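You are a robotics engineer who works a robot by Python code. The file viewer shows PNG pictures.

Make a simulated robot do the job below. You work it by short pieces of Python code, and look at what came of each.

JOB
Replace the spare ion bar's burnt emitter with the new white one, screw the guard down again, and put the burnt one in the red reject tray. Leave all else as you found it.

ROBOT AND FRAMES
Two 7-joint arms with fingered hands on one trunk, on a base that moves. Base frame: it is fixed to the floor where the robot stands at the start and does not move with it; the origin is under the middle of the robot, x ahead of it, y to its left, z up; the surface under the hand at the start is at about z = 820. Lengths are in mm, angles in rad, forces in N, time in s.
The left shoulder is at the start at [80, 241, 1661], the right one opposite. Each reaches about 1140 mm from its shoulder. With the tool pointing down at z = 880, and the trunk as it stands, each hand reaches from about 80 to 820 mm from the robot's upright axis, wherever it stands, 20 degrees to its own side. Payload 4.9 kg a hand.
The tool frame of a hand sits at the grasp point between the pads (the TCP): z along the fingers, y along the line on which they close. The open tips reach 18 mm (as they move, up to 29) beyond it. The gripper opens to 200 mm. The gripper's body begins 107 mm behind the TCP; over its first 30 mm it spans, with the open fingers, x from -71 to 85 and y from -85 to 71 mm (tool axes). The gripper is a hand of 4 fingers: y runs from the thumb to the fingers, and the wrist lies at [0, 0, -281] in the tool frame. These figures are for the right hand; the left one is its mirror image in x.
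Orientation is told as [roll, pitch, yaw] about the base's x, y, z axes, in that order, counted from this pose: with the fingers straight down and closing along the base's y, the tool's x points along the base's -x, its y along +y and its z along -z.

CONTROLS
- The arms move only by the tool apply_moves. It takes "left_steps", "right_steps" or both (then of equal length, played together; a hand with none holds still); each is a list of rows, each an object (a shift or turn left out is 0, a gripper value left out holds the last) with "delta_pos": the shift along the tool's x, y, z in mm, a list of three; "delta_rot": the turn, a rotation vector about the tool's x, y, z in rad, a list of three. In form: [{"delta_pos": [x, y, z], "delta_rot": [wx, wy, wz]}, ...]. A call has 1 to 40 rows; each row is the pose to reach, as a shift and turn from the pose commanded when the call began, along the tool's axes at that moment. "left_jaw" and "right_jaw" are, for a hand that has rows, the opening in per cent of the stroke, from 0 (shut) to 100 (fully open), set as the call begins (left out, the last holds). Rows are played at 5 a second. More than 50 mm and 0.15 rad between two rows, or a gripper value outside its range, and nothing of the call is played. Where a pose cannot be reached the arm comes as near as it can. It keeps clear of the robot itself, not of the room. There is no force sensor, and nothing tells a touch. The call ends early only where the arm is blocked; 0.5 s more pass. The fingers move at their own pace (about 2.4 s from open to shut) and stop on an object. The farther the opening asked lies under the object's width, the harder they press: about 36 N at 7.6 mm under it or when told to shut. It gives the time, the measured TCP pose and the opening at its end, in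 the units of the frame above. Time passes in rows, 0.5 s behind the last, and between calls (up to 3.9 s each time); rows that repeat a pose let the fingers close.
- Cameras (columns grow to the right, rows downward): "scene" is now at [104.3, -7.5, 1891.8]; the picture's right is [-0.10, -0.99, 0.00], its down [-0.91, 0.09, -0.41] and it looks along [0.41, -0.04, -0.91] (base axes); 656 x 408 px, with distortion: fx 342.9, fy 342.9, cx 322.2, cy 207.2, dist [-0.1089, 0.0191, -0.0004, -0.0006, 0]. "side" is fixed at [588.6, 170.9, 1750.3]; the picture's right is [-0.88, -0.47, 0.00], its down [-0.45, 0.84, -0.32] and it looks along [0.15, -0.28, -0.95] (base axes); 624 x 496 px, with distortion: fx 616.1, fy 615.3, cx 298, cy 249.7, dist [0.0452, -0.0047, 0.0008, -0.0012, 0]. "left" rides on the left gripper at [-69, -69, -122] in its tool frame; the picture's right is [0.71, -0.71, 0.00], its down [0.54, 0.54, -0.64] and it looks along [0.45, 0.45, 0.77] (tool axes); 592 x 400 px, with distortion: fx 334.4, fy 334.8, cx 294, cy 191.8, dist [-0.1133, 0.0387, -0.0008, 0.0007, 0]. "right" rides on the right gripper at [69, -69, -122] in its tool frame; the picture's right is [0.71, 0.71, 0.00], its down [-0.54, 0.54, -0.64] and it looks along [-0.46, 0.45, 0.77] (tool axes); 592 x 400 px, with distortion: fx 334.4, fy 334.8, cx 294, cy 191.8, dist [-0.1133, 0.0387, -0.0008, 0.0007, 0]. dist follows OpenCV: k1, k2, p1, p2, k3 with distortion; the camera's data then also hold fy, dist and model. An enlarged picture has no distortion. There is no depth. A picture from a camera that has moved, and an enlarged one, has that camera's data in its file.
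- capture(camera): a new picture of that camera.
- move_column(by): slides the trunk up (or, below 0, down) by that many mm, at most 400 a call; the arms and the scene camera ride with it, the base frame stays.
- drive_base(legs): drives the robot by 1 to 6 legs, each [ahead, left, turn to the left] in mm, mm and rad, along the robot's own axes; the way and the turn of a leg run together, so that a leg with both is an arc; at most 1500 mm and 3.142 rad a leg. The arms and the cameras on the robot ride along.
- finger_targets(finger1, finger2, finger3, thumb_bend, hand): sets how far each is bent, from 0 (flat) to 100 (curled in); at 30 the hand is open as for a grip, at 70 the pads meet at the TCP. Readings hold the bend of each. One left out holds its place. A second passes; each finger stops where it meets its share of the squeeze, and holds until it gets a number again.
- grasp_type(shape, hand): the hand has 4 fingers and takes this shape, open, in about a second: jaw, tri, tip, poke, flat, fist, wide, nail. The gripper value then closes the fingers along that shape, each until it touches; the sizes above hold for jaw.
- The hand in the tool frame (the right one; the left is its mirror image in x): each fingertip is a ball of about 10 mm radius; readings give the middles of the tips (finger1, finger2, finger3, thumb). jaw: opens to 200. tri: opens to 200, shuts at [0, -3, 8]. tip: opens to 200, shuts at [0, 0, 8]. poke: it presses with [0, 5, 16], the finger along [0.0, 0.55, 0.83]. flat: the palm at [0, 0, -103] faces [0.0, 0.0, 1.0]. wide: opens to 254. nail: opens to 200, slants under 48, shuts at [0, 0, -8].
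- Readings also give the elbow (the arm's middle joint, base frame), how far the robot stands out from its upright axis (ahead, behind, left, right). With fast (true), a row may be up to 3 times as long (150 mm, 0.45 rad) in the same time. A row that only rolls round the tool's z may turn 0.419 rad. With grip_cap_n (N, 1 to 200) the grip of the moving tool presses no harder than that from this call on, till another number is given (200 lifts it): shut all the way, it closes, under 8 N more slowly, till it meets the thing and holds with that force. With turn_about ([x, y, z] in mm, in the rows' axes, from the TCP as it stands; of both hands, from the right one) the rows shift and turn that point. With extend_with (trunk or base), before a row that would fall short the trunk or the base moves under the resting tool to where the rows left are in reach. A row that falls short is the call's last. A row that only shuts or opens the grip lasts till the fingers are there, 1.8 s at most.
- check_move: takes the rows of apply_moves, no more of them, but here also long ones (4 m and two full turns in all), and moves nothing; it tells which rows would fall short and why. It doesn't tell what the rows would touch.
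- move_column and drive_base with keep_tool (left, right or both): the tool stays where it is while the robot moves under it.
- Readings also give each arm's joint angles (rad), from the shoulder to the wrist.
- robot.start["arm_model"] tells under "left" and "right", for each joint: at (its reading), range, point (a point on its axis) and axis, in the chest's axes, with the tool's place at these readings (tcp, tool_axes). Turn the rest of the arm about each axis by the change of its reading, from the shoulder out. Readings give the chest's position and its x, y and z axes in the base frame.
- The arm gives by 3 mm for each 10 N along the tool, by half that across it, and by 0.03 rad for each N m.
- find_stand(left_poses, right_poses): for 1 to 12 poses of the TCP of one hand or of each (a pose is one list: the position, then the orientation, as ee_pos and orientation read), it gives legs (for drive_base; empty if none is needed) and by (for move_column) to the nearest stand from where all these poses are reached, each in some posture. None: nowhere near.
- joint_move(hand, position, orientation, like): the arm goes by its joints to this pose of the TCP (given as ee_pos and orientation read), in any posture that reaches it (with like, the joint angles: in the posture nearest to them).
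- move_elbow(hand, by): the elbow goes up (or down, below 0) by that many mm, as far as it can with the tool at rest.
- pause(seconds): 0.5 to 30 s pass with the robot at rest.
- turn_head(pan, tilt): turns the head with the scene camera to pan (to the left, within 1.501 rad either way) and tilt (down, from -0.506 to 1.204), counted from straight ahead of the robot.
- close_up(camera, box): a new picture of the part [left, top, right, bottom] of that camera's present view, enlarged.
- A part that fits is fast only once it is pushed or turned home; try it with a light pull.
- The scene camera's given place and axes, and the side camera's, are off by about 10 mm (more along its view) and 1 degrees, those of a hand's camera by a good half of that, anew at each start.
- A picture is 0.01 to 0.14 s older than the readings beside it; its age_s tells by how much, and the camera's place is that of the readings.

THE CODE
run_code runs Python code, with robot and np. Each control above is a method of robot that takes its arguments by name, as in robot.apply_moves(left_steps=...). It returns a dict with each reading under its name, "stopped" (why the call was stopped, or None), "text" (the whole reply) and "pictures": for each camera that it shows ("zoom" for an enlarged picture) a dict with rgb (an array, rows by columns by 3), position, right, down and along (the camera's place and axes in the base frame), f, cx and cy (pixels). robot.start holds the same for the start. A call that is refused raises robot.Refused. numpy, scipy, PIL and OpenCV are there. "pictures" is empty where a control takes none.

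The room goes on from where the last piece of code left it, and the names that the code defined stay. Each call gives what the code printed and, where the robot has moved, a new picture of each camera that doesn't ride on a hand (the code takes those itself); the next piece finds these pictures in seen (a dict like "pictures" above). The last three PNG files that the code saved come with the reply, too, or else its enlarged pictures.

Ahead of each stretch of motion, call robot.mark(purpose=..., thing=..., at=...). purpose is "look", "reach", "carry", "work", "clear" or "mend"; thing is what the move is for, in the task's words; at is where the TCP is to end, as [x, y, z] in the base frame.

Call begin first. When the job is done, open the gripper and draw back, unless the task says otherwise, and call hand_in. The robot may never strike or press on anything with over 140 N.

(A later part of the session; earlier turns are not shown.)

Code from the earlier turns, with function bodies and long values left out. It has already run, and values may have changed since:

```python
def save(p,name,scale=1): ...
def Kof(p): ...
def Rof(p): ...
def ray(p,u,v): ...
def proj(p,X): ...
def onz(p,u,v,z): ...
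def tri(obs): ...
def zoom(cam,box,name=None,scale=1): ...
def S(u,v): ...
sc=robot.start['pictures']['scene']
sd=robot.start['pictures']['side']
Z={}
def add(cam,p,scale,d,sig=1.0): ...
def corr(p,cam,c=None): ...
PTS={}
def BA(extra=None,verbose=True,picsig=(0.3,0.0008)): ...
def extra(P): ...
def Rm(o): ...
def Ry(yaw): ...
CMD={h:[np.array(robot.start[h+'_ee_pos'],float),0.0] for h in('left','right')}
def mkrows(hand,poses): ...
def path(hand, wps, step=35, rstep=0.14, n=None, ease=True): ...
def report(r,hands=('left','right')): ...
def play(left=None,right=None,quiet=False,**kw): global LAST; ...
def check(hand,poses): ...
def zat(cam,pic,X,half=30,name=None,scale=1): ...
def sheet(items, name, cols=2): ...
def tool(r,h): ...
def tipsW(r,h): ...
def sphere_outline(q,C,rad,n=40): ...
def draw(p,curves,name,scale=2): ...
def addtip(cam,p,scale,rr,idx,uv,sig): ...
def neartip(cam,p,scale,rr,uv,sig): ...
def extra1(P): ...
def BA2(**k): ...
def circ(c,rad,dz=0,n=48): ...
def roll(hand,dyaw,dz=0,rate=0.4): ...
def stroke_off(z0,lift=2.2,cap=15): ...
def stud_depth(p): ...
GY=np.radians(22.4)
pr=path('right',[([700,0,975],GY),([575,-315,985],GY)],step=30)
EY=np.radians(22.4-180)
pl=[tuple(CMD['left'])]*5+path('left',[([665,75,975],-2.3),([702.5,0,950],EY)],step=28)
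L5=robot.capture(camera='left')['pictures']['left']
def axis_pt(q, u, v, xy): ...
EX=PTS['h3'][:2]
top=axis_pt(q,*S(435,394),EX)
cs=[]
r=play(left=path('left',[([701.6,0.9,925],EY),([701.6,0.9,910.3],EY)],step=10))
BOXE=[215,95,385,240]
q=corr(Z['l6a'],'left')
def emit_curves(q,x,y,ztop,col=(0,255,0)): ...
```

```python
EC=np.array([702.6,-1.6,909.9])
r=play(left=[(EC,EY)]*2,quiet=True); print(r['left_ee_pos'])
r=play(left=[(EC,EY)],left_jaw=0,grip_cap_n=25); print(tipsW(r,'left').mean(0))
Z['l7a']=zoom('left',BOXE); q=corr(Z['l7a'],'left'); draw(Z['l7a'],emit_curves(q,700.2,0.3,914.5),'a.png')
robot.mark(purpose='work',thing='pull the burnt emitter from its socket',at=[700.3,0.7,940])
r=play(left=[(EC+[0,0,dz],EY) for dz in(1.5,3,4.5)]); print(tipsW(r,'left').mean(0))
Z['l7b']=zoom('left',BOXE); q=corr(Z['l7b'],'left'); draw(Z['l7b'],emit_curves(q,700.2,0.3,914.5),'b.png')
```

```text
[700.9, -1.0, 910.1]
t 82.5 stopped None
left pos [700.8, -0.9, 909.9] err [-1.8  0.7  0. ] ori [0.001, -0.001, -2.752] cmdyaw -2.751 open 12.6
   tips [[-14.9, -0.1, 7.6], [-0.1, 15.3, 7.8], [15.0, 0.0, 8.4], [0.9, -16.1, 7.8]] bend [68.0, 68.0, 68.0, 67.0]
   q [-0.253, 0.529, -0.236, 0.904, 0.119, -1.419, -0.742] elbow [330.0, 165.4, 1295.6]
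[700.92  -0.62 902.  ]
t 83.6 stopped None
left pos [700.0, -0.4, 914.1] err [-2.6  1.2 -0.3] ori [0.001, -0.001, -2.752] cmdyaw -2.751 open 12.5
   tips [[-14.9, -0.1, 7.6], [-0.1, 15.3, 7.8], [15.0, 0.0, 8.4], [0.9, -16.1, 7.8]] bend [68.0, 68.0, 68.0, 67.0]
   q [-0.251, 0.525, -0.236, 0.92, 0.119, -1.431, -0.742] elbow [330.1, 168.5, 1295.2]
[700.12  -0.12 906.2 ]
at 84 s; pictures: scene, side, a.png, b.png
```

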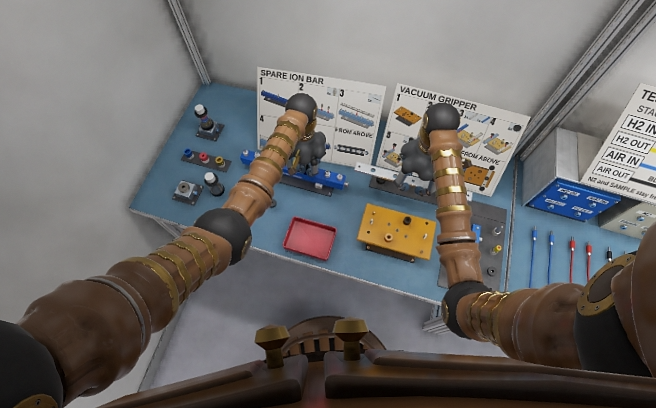

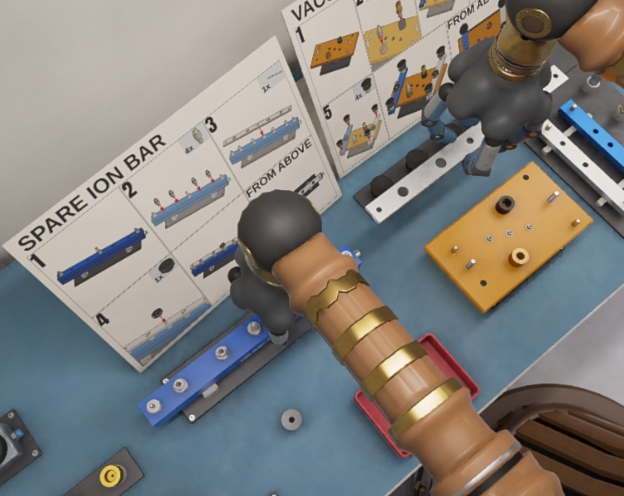

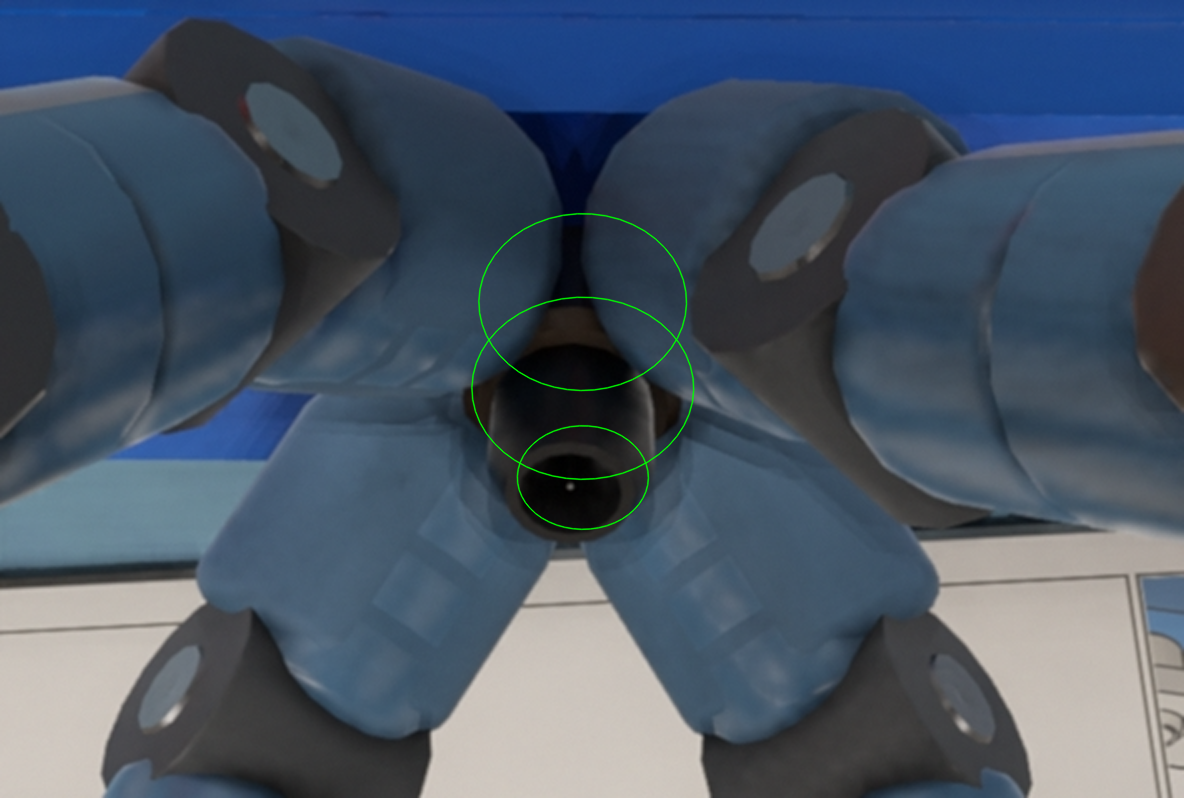

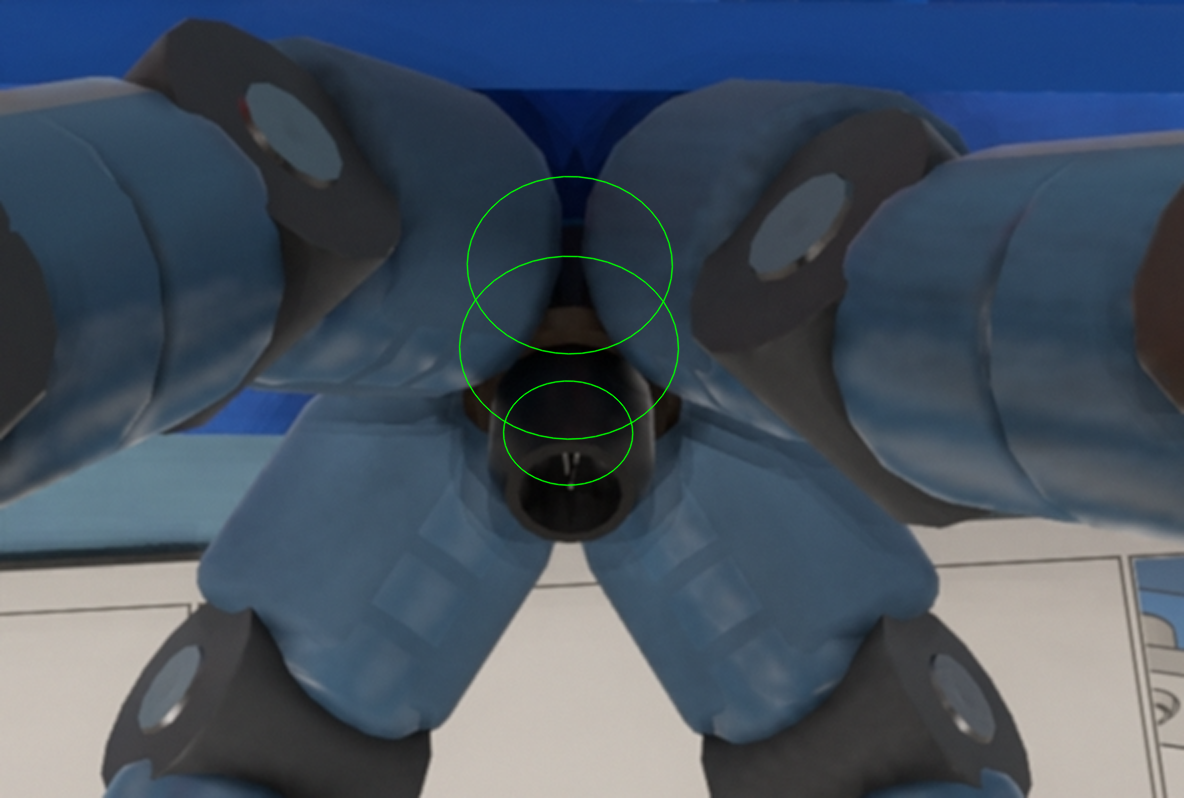

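```python
r=play(left=[(EC+[0,0,dz],EY) for dz in(8,13,20,28,36)]); rl8=r
Z['l8a']=zoom('left',[215,80,385,240],'a.png',1.5)
Z['c_8']=zoom('scene',[280,145,345,190],'b.png',1.5)
for a_,b_ in zip([(430,335),(480,392),(405,458),(355,398)],[(336,228),(327,261),(283,248),(294,217)]):
    print(tri([(corr(sd,'side'),*a_),(corr(sc,'scene'),*b_)]))
Z['c_tray']=zoom('scene',[265,205,355,270],'c.png',1.5)
```

```text
t 85.1 stopped None
left pos [700.2, 0.4, 947.2] err [-2.4  2.   1.3] ori [0.001, 0.0, -2.75] cmdyaw -2.751 open 12.6
   tips [[-14.9, -0.1, 7.6], [-0.1, 15.3, 7.8], [15.0, 0.0, 8.4], [0.9, -16.1, 7.8]] bend [68.0, 68.0, 68.0, 67.0]
   q [-0.237, 0.504, -0.236, 1.037, 0.113, -1.525, -0.74] elbow [325.4, 174.0, 1286.9]
(array([498.53, -71.98, 856.01]), array([1.2, 1.2]))
(array([398.67, -34.35, 839.59]), array([0.4, 0.4]))
(array([454.61,  99.88, 840.08]), array([1., 1.]))
(array([553.58,  59.96, 847.85]), array([1.3, 1.3]))
at 85 s; pictures: scene, side, a.png, b.png, c.png
```

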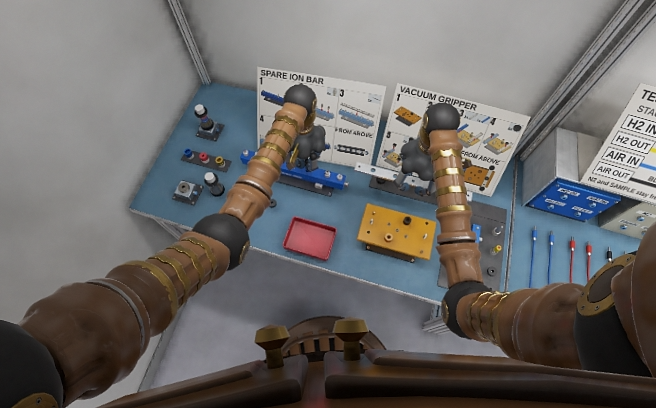

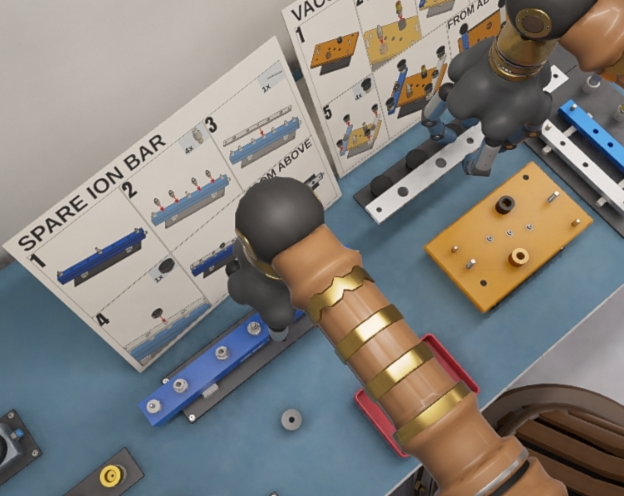

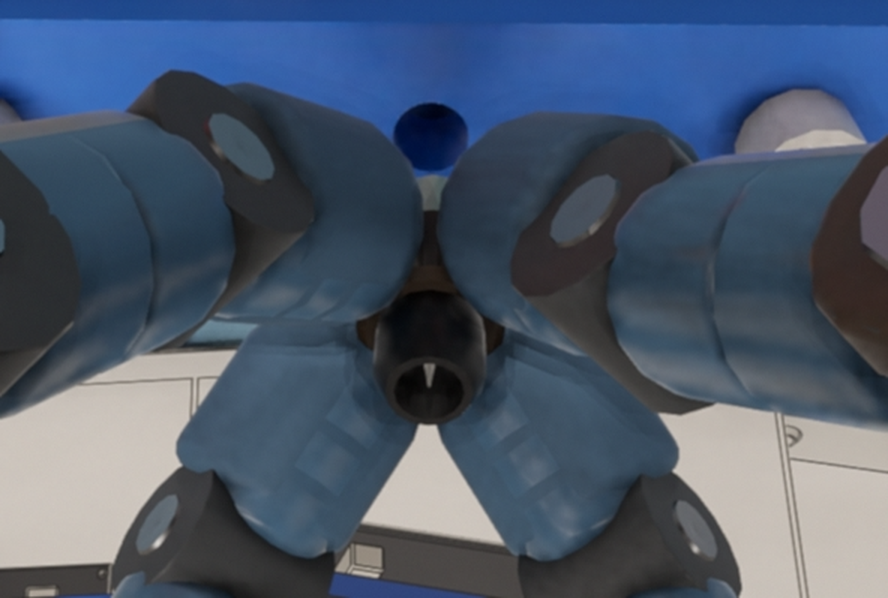

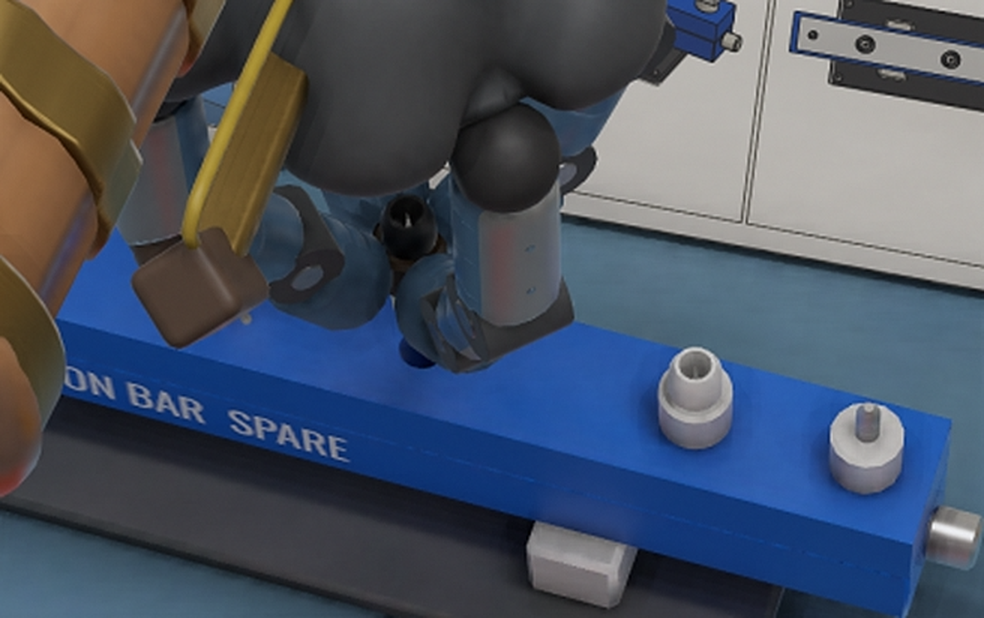

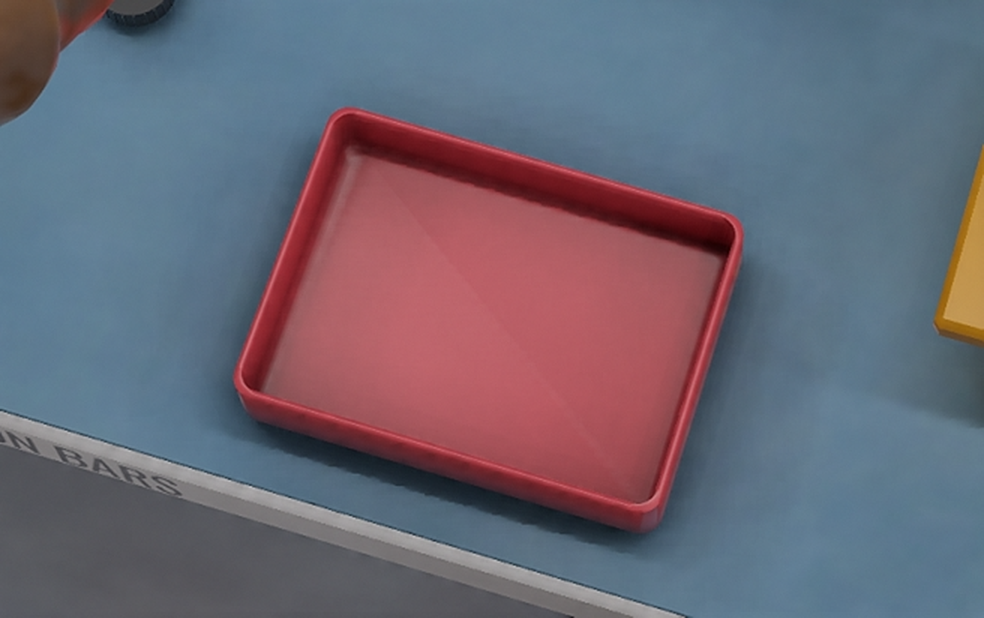

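```python
R8=robot.capture(camera='right')['pictures']['right']
Z['r8a']=zat('right',R8,np.array([700,0,922.]),30); q=corr(Z['r8a'],'right')
p_=np.array(rl8['left_ee_pos'])
draw(Z['r8a'],[(proj(q,circ([p_[0],p_[1],p_[2]-dz],r_)),(0,255,0)) for r_,dz in((9,19.3),(4.5,19.3+12))],'a.png')
Z['l8b']=zat('left',robot.capture(camera='left')['pictures']['left'],np.array([700.3,.6,890]),30); q=corr(Z['l8b'],'left')
draw(Z['l8b'],[(proj(q,circ([700.3,.6,890],5)),(0,255,0))],'b.png')
zoom('side',[165,112,215,152],'c.png',1.5)
```

```text
at 85 s; pictures: a.png, b.png, c.png
```

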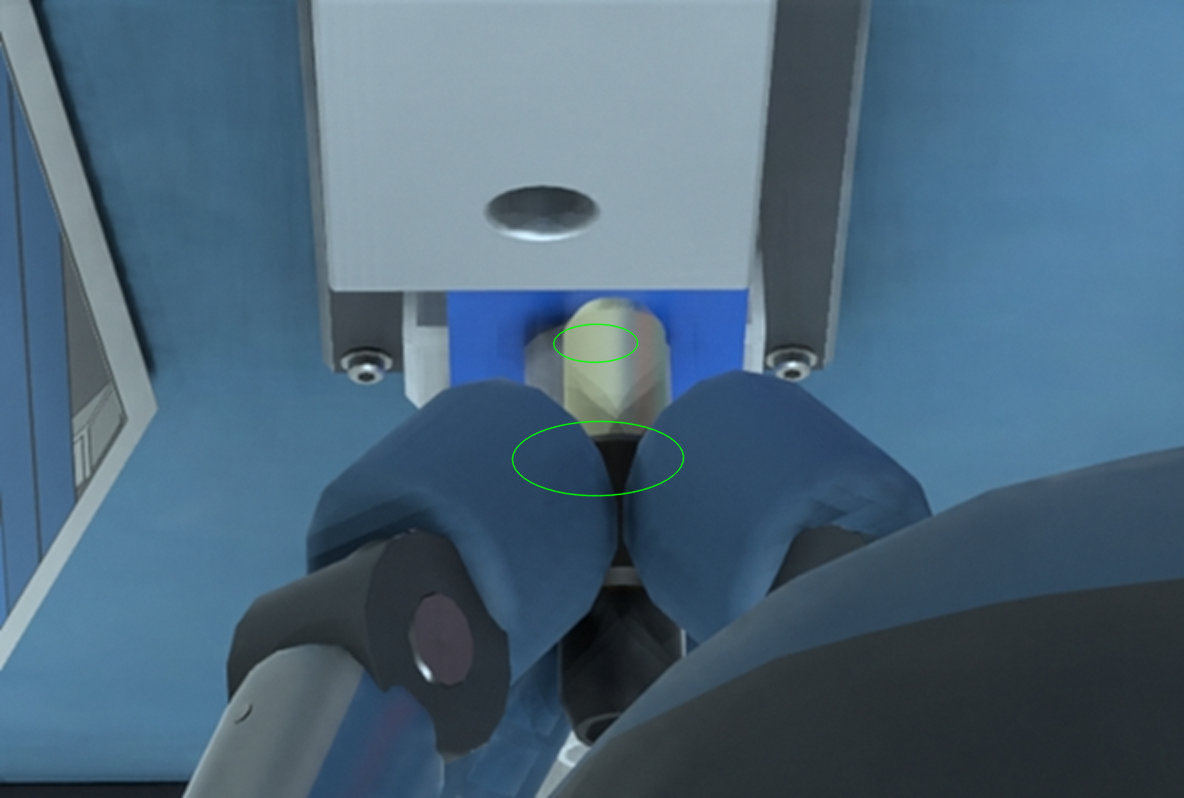

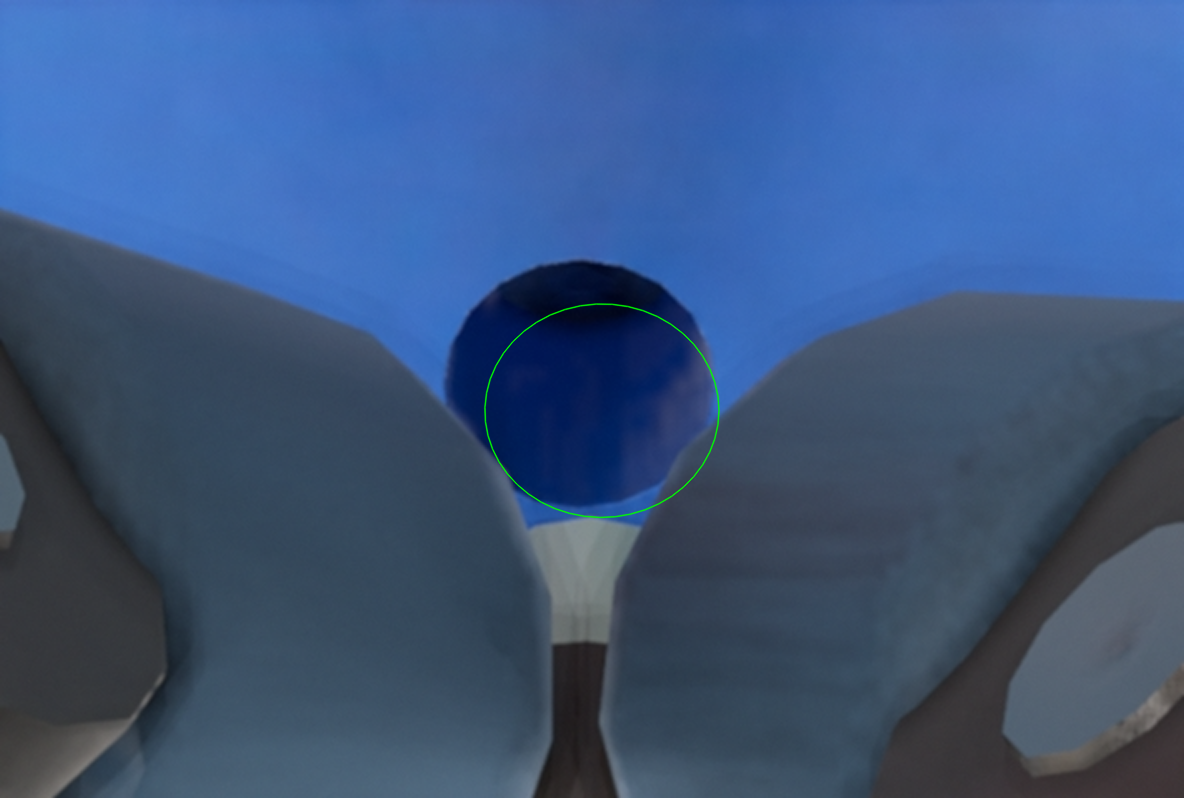

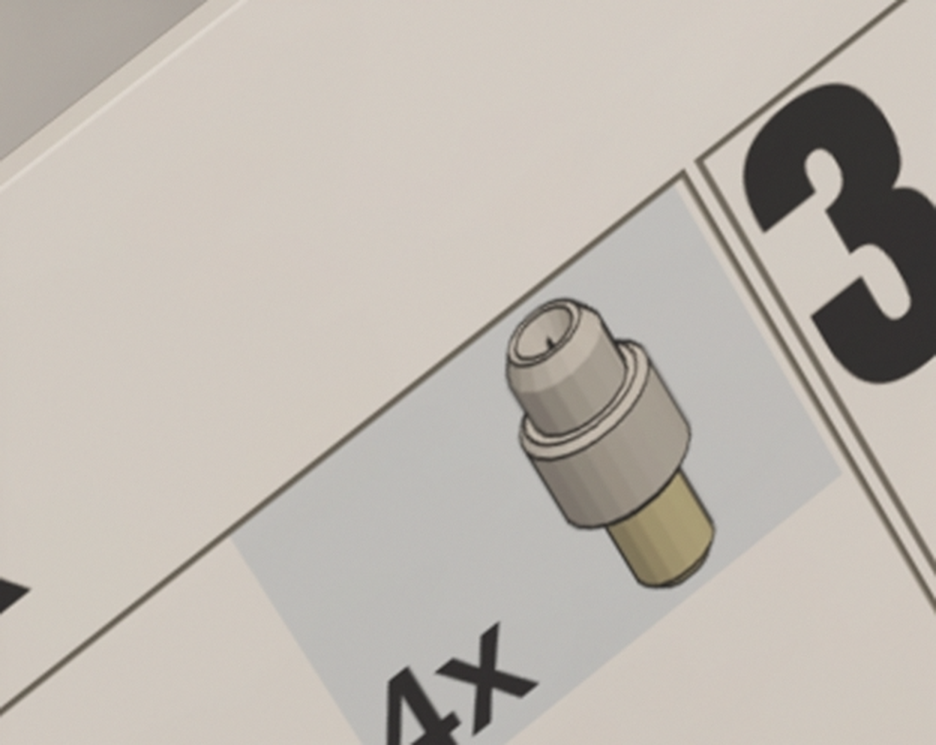

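```python
PARK=np.array([594.,24.,856.0])
robot.mark(purpose='carry',thing='burnt emitter, stood aside until the guard is screwed down',at=[592,25,856])
pl=path('left',[([635,14,940],EY),([597,23,895],EY),([594,24,866],EY)],step=24)
pl+=[(np.array([594,24,z]),EY) for z in (861,858,856)]
r=play(left=pl)
Z['l9a']=zoom('left',[215,80,385,240],'a.png',1.5)
L9=robot.capture(camera='left')['pictures']['left']
Z['l9b']=zoom('left',[255,105,343,165],'b.png',1.5)
R9=robot.capture(camera='right')['pictures']['right']
Z['r9a']=zat('right',R9,np.array([592,25,835.]),30,'c.png',1.5)
```

```text
t 87.6 stopped None
left pos [591.5, 24.5, 856.1] err [-2.5  0.5  0.1] ori [0.001, -0.001, -2.752] cmdyaw -2.751 open 12.0
   tips [[-14.9, -0.1, 7.6], [-0.1, 15.3, 7.8], [15.0, 0.0, 8.4], [0.9, -16.1, 7.8]] bend [68.0, 68.0, 68.0, 67.0]
   q [-0.215, 0.25, -0.257, 1.189, 0.063, -1.428, -0.728] elbow [224.2, 199.2, 1237.8]
at 88 s; pictures: scene, side, a.png, b.png, c.png
```

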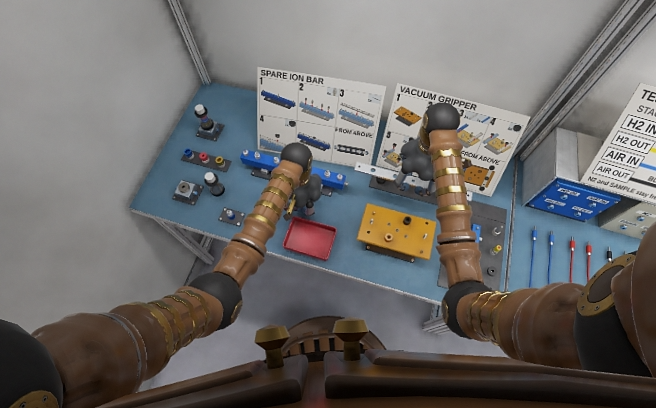

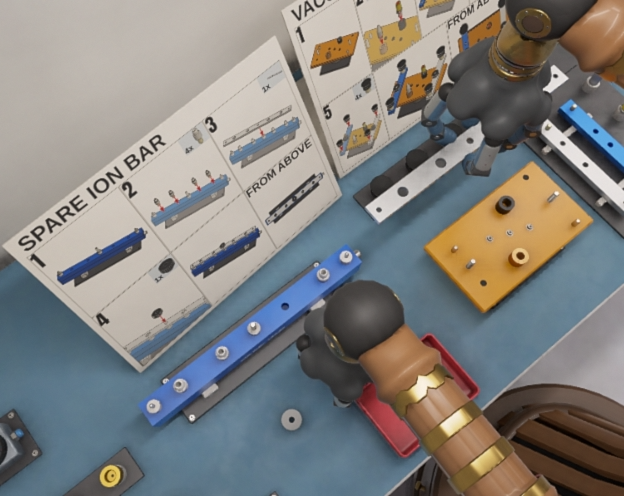

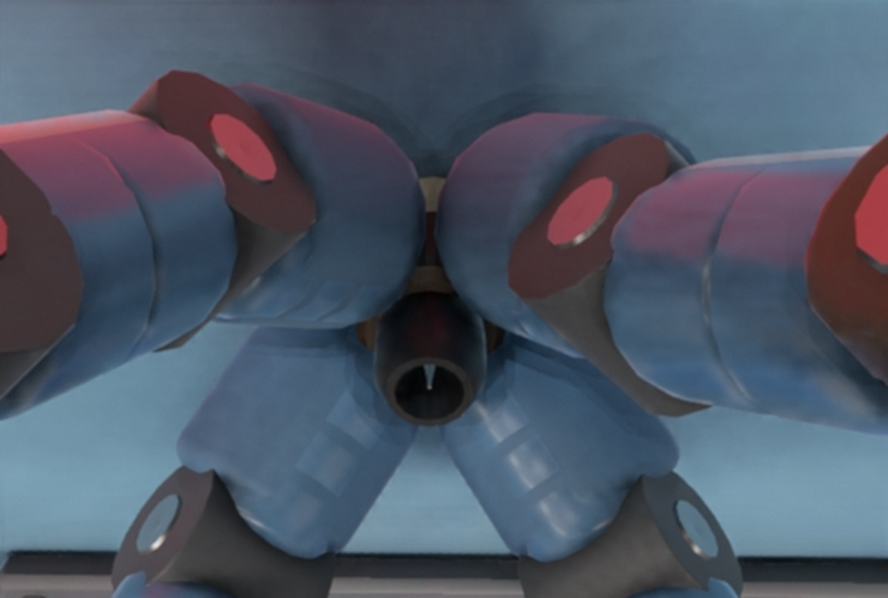

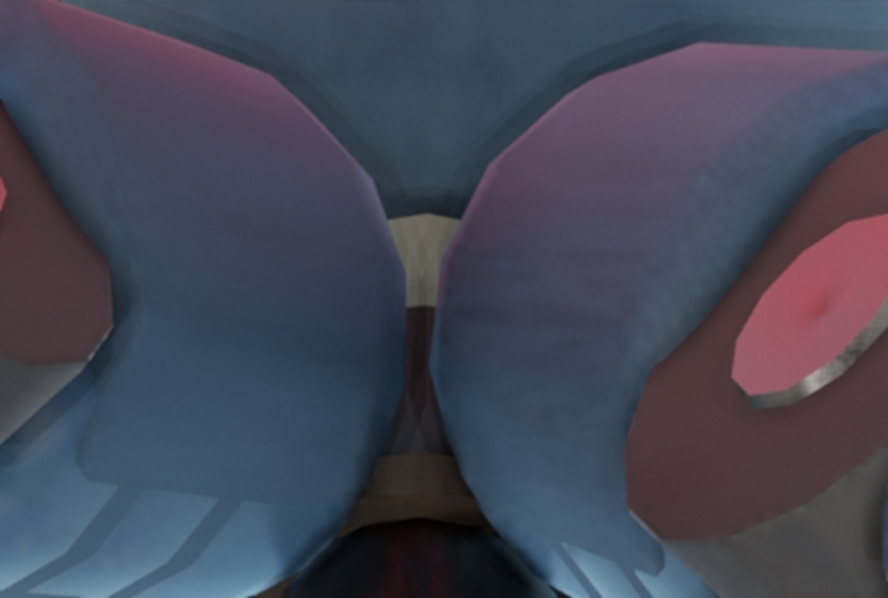

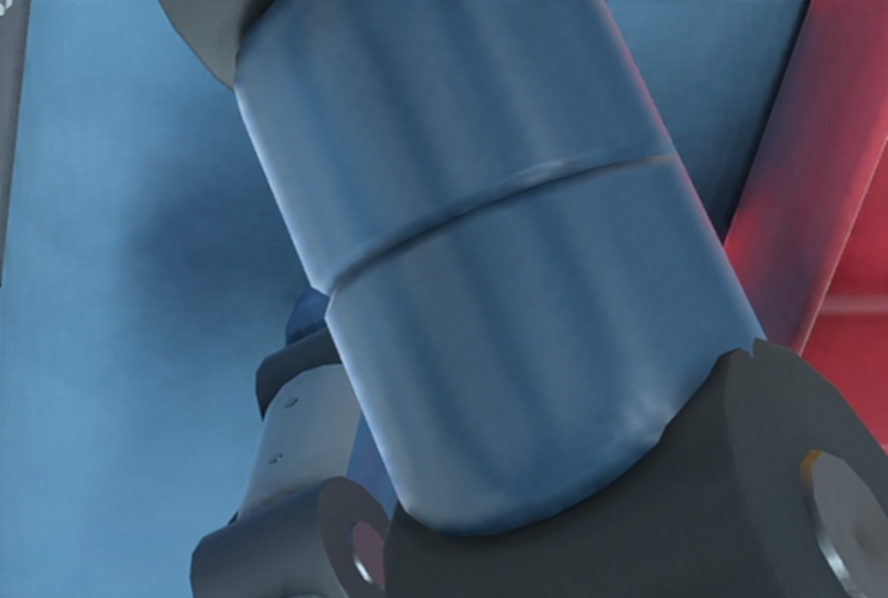

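```python
Z['s_sock']=zoom('side',[235,265,339,348])
robot.mark(purpose='clear',thing='burnt emitter',at=[592,25,892])
play(left=[(PARK,EY)],left_jaw=17,quiet=True)
robot.mark(purpose='reach',thing='new white emitter',at=[586,270,864])
pl=[(PARK+[0,0,dz],EY) for dz in (6,18,33)]
sv=CMD['left']; CMD['left']=list(pl[-1]); pl+=path('left',[([592,70,915],EY),([588.5,235,912],EY),([588.2,268.5,895],EY)],step=35,ease=False); CMD['left']=sv
pl.append((np.array([588.2,268.8,888]),EY))
r=play(left=pl)
L10=robot.capture(camera='left')['pictures']['left']
Z['l10a']=zoom('left',[215,80,385,240]); q=corr(Z['l10a'],'left'); draw(Z['l10a'],emit_curves(q,*PTS['new']),'a.png')
zoom('scene',[270,185,340,230],'b.png',1.5)
q=corr(Z['s_sock'],'side'); draw(Z['s_sock'],[(proj(q,circ([*PTS['h3'][:2],890],5.7)),(0,255,0))],'c.png',1.5)
```

```text
t 92.8 stopped None
left pos [583.4, 270.8, 890.5] err [-4.8  2.   2.5] ori [0.001, -0.001, -2.752] cmdyaw -2.751 open 33.6
   tips [[-26.9, 0.0, 8.1], [0.0, 27.4, 8.5], [27.5, -0.1, 7.9], [0.1, -25.5, 7.8]] bend [63.0, 63.0, 63.0, 64.0]
   q [0.115, 0.108, -0.063, 1.449, 0.007, -1.553, -1.234] elbow [168.6, 249.6, 1220.1]
at 93 s; pictures: scene, side, a.png, b.png, c.png
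```

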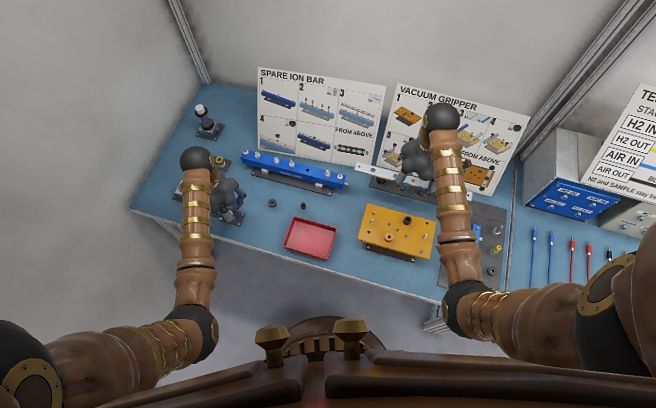

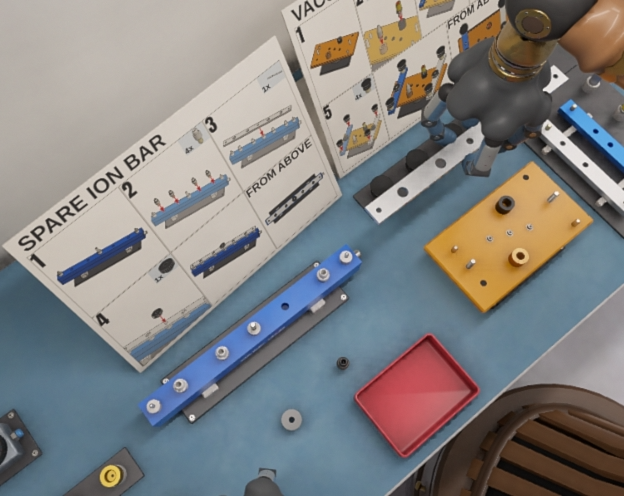

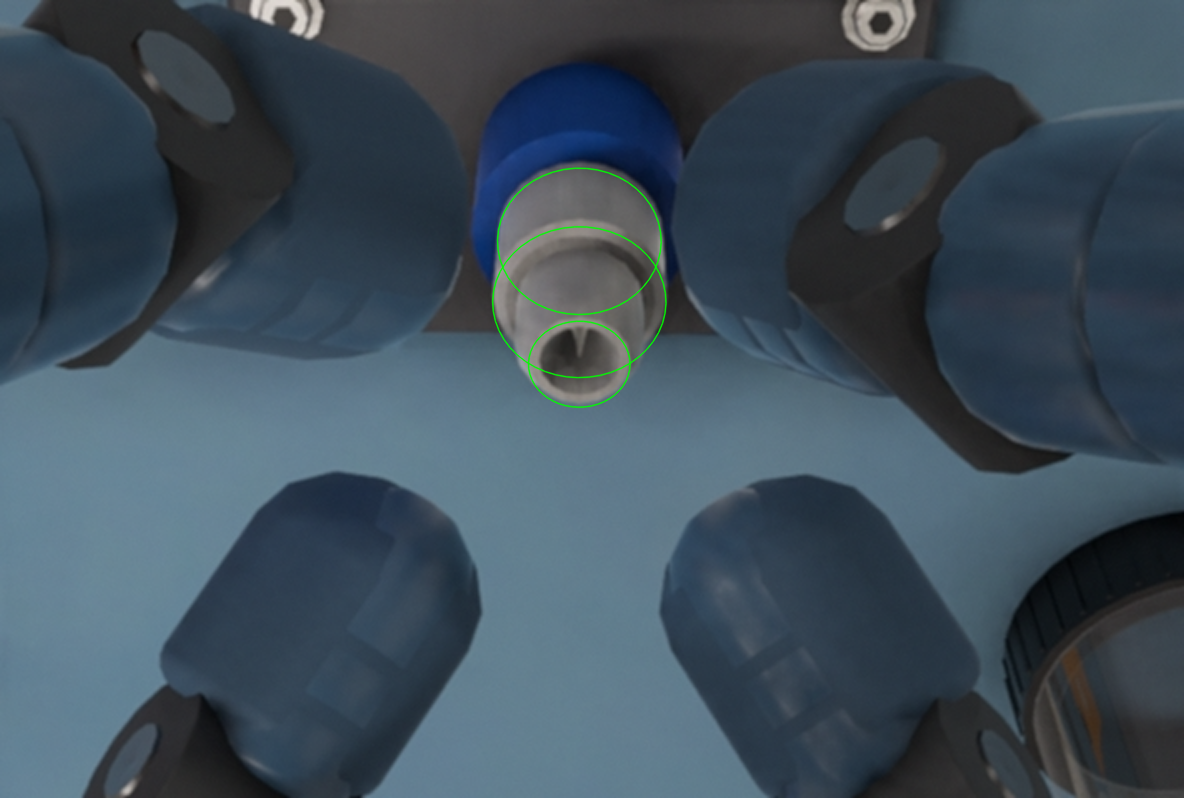

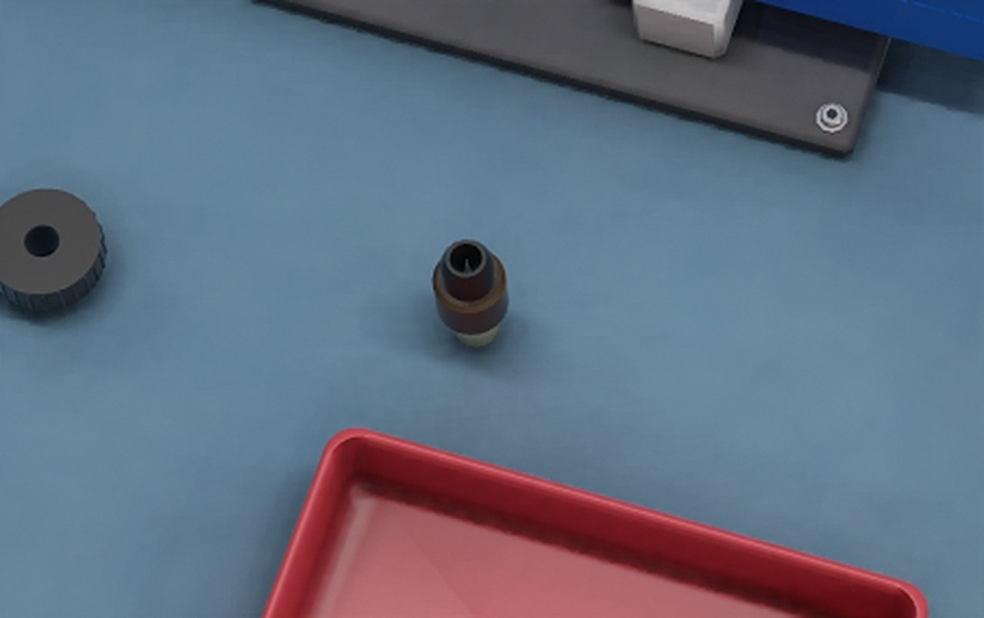

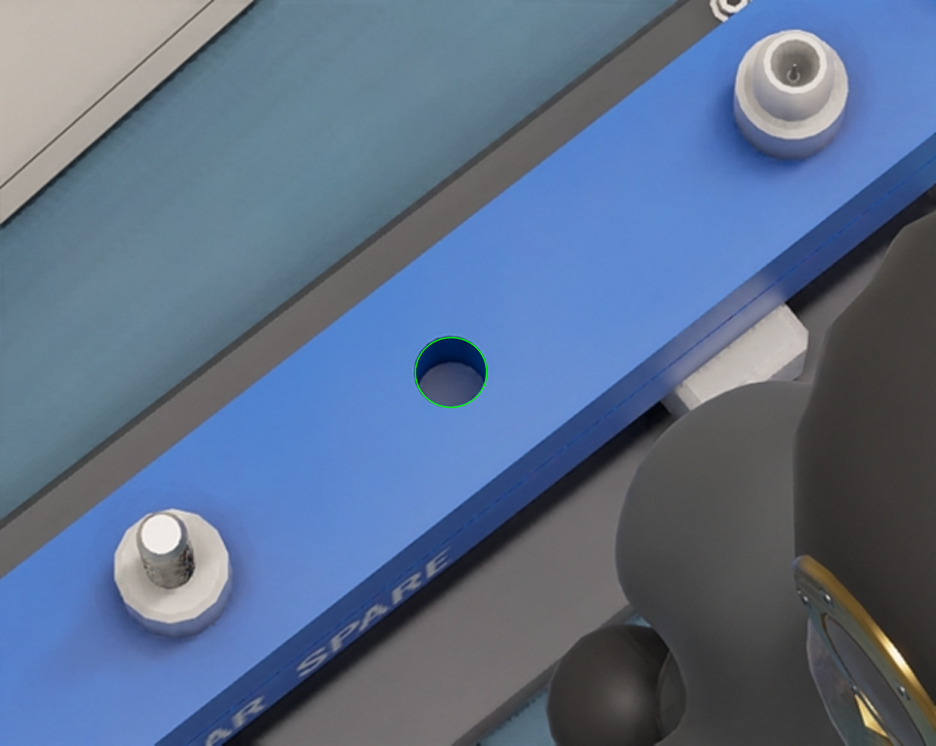

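```python
r=play(left=[(np.array([589.3,268.3,z]),EY) for z in (880,872,866,863.3)])
Z['l11a']=zoom('left',BOXE); q=corr(Z['l11a'],'left'); draw(Z['l11a'],emit_curves(q,*PTS['new']),'a.png')
```

```text
t 94.1 stopped None
left pos [585.0, 268.1, 862.5] err [-4.3 -0.2 -0.8] ori [0.001, -0.001, -2.752] cmdyaw -2.751 open 33.6
   tips [[-26.9, 0.0, 8.1], [0.0, 27.4, 8.5], [27.5, -0.1, 7.9], [0.1, -25.5, 7.8]] bend [63.0, 63.0, 63.0, 64.0]
   q [0.113, 0.12, -0.065, 1.365, 0.009, -1.484, -1.23] elbow [174.8, 246.4, 1222.5]
at 94 s; pictures: scene, side, a.png
```

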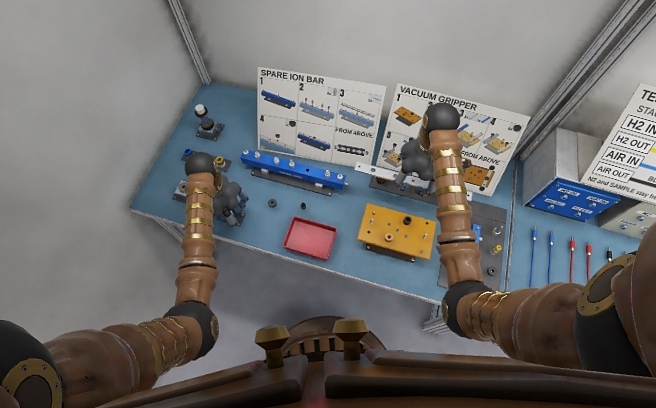

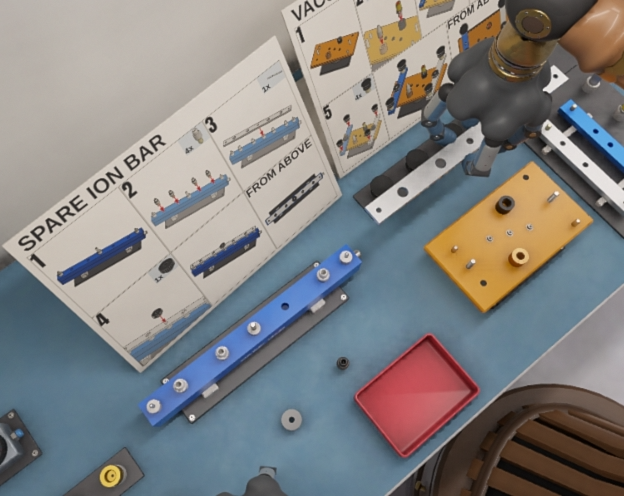

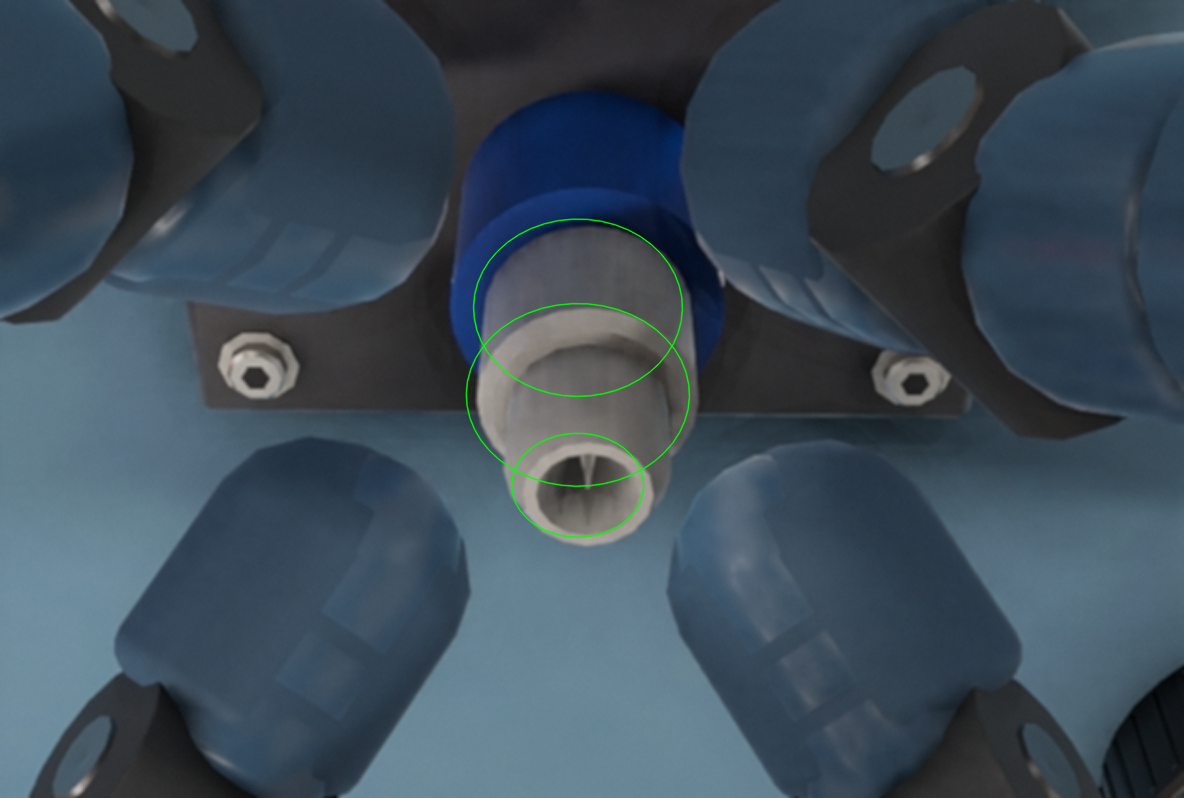

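```python
NC=np.array([589.8,269.6,863.3])
r=play(left=[(NC,EY)],quiet=True)
r=play(left=[(NC,EY)],left_jaw=0,grip_cap_n=25)
Z['l12a']=zoom('left',BOXE,'a.png',2)
robot.mark(purpose='carry',thing='new white emitter, to the empty socket',at=[700.4,0.9,910])
r=play(left=[(NC+[0,0,dz],EY) for dz in(2,5,9,14,21,30)])
Z['l12b']=zoom('left',BOXE,'b.png',2)
```

```text
t 96.1 stopped None
left pos [586.4, 270.7, 862.6] err [-3.4  1.1 -0.7] ori [0.001, -0.001, -2.75] cmdyaw -2.751 open 10.1
   tips [[-17.0, -0.1, 7.9], [-0.6, 16.6, 7.6], [15.1, -0.3, 8.4], [-0.4, -14.0, 7.5]] bend [67.0, 67.0, 68.0, 68.0]
   q [0.115, 0.124, -0.065, 1.36, 0.009, -1.482, -1.232] elbow [176.4, 250.0, 1222.8]
t 97.8 stopped None
left pos [586.3, 269.6, 893.2] err [-3.5  0.  -0.1] ori [0.001, 0.0, -2.752] cmdyaw -2.751 open 10.0
   tips [[-16.4, 1.4, 8.0], [-0.6, 16.6, 7.6], [13.9, 0.5, 8.1], [0.1, -13.0, 7.5]] bend [68.0, 67.0, 68.0, 68.0]
   q [0.115, 0.112, -0.065, 1.449, 0.009, -1.559, -1.232] elbow [170.0, 249.8, 1222.4]
at 98 s; pictures: scene, side, a.png, b.png
```

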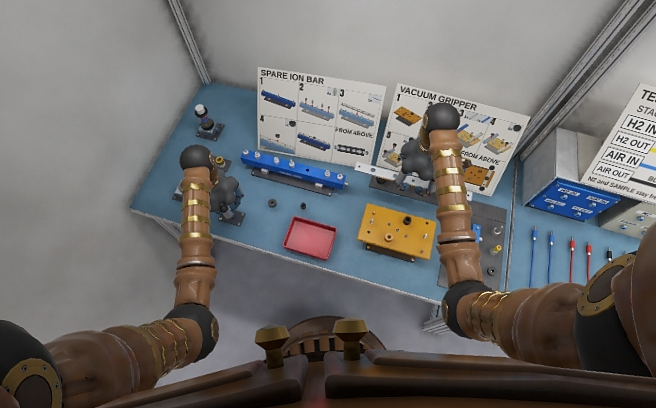

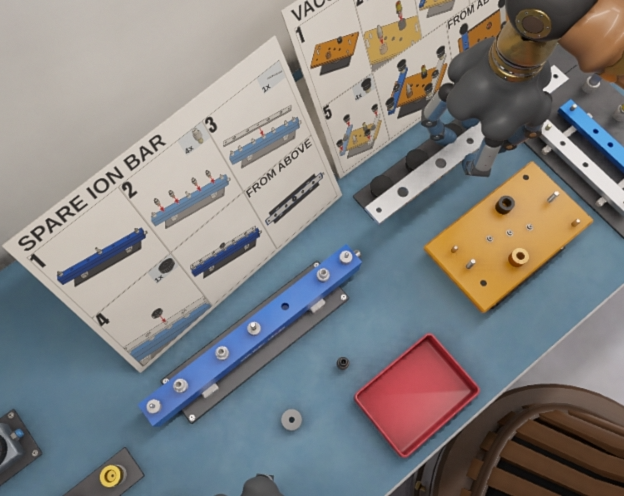

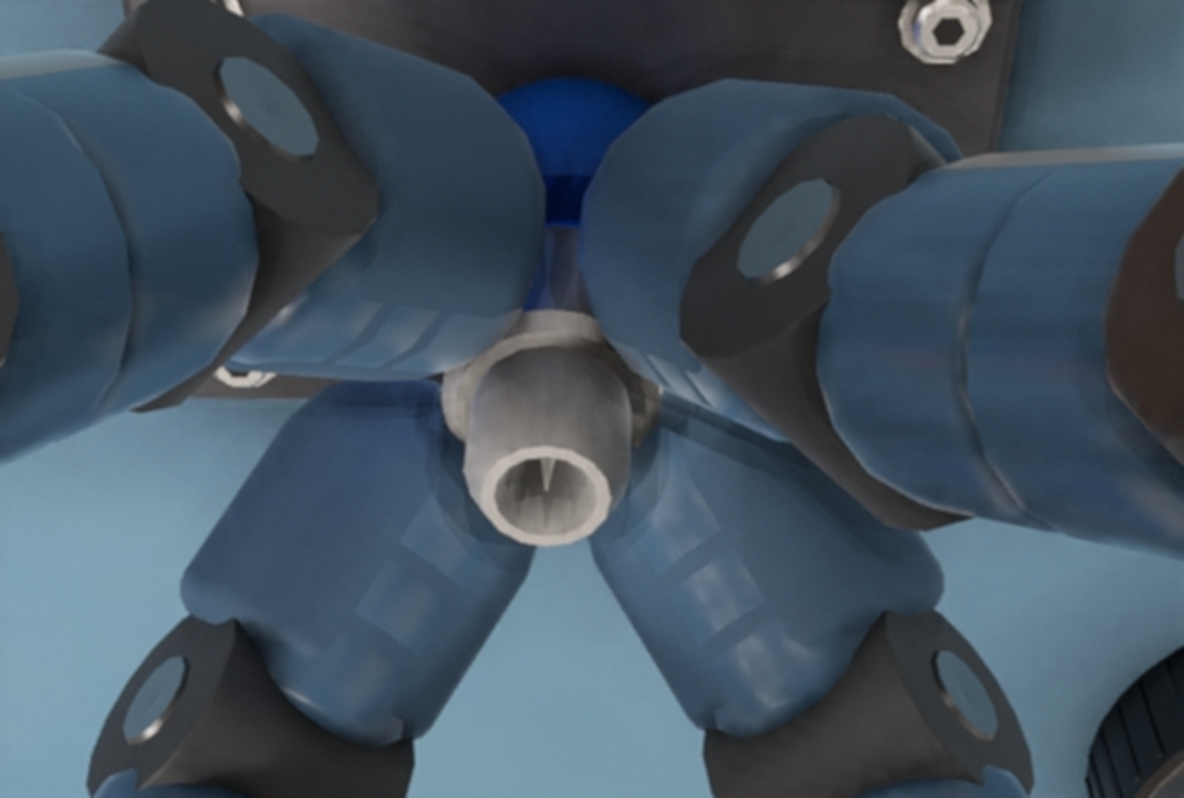

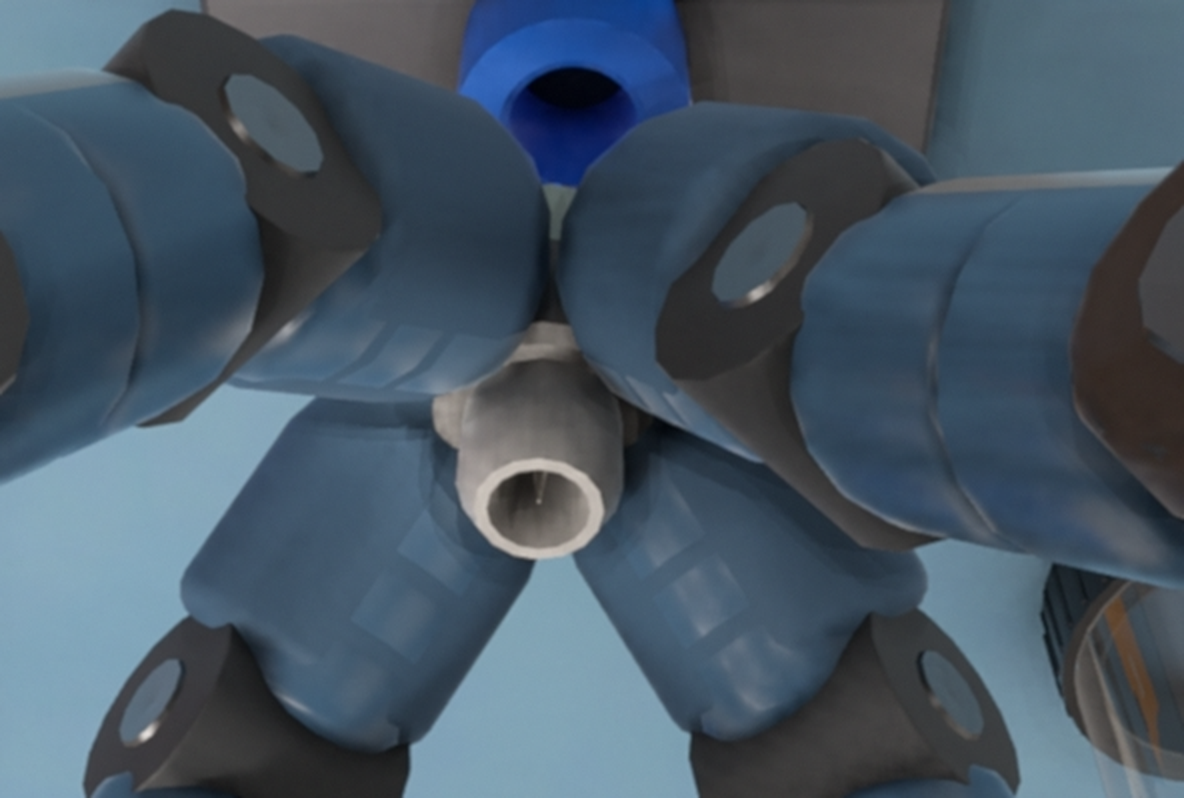

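```python
pl=path('left',[([606,195,932],EY),([672,35,953],EY),([702.7,1.7,950],EY)],step=32)+[(np.array([702.7,1.7,z]),EY) for z in (945,942)]
r=play(left=pl); rl13=r
L13=robot.capture(camera='left')['pictures']['left']
Z['l13a']=zoom('left',[215,80,385,240],'a.png',2)
R13=robot.capture(camera='right')['pictures']['right']
Z['r13a']=zat('right',R13,np.array([700,0,922.]),30,'b.png',2)
Z['c_13']=zoom('scene',[290,148,335,179],'c.png',1.5)
```

```text
t 101.4 stopped None
left pos [699.2, 4.0, 942.9] err [-3.5  2.3  0.9] ori [0.001, -0.001, -2.752] cmdyaw -2.751 open 10.1
   tips [[-16.2, 0.2, 8.4], [-0.5, 17.3, 6.0], [13.9, 0.5, 8.1], [0.1, -13.0, 7.5]] bend [68.0, 68.0, 68.0, 68.0]
   q [-0.243, 0.497, -0.218, 1.035, 0.103, -1.518, -0.752] elbow [322.1, 172.4, 1289.3]
at 101 s; pictures: scene, side, a.png, b.png, c.png
```

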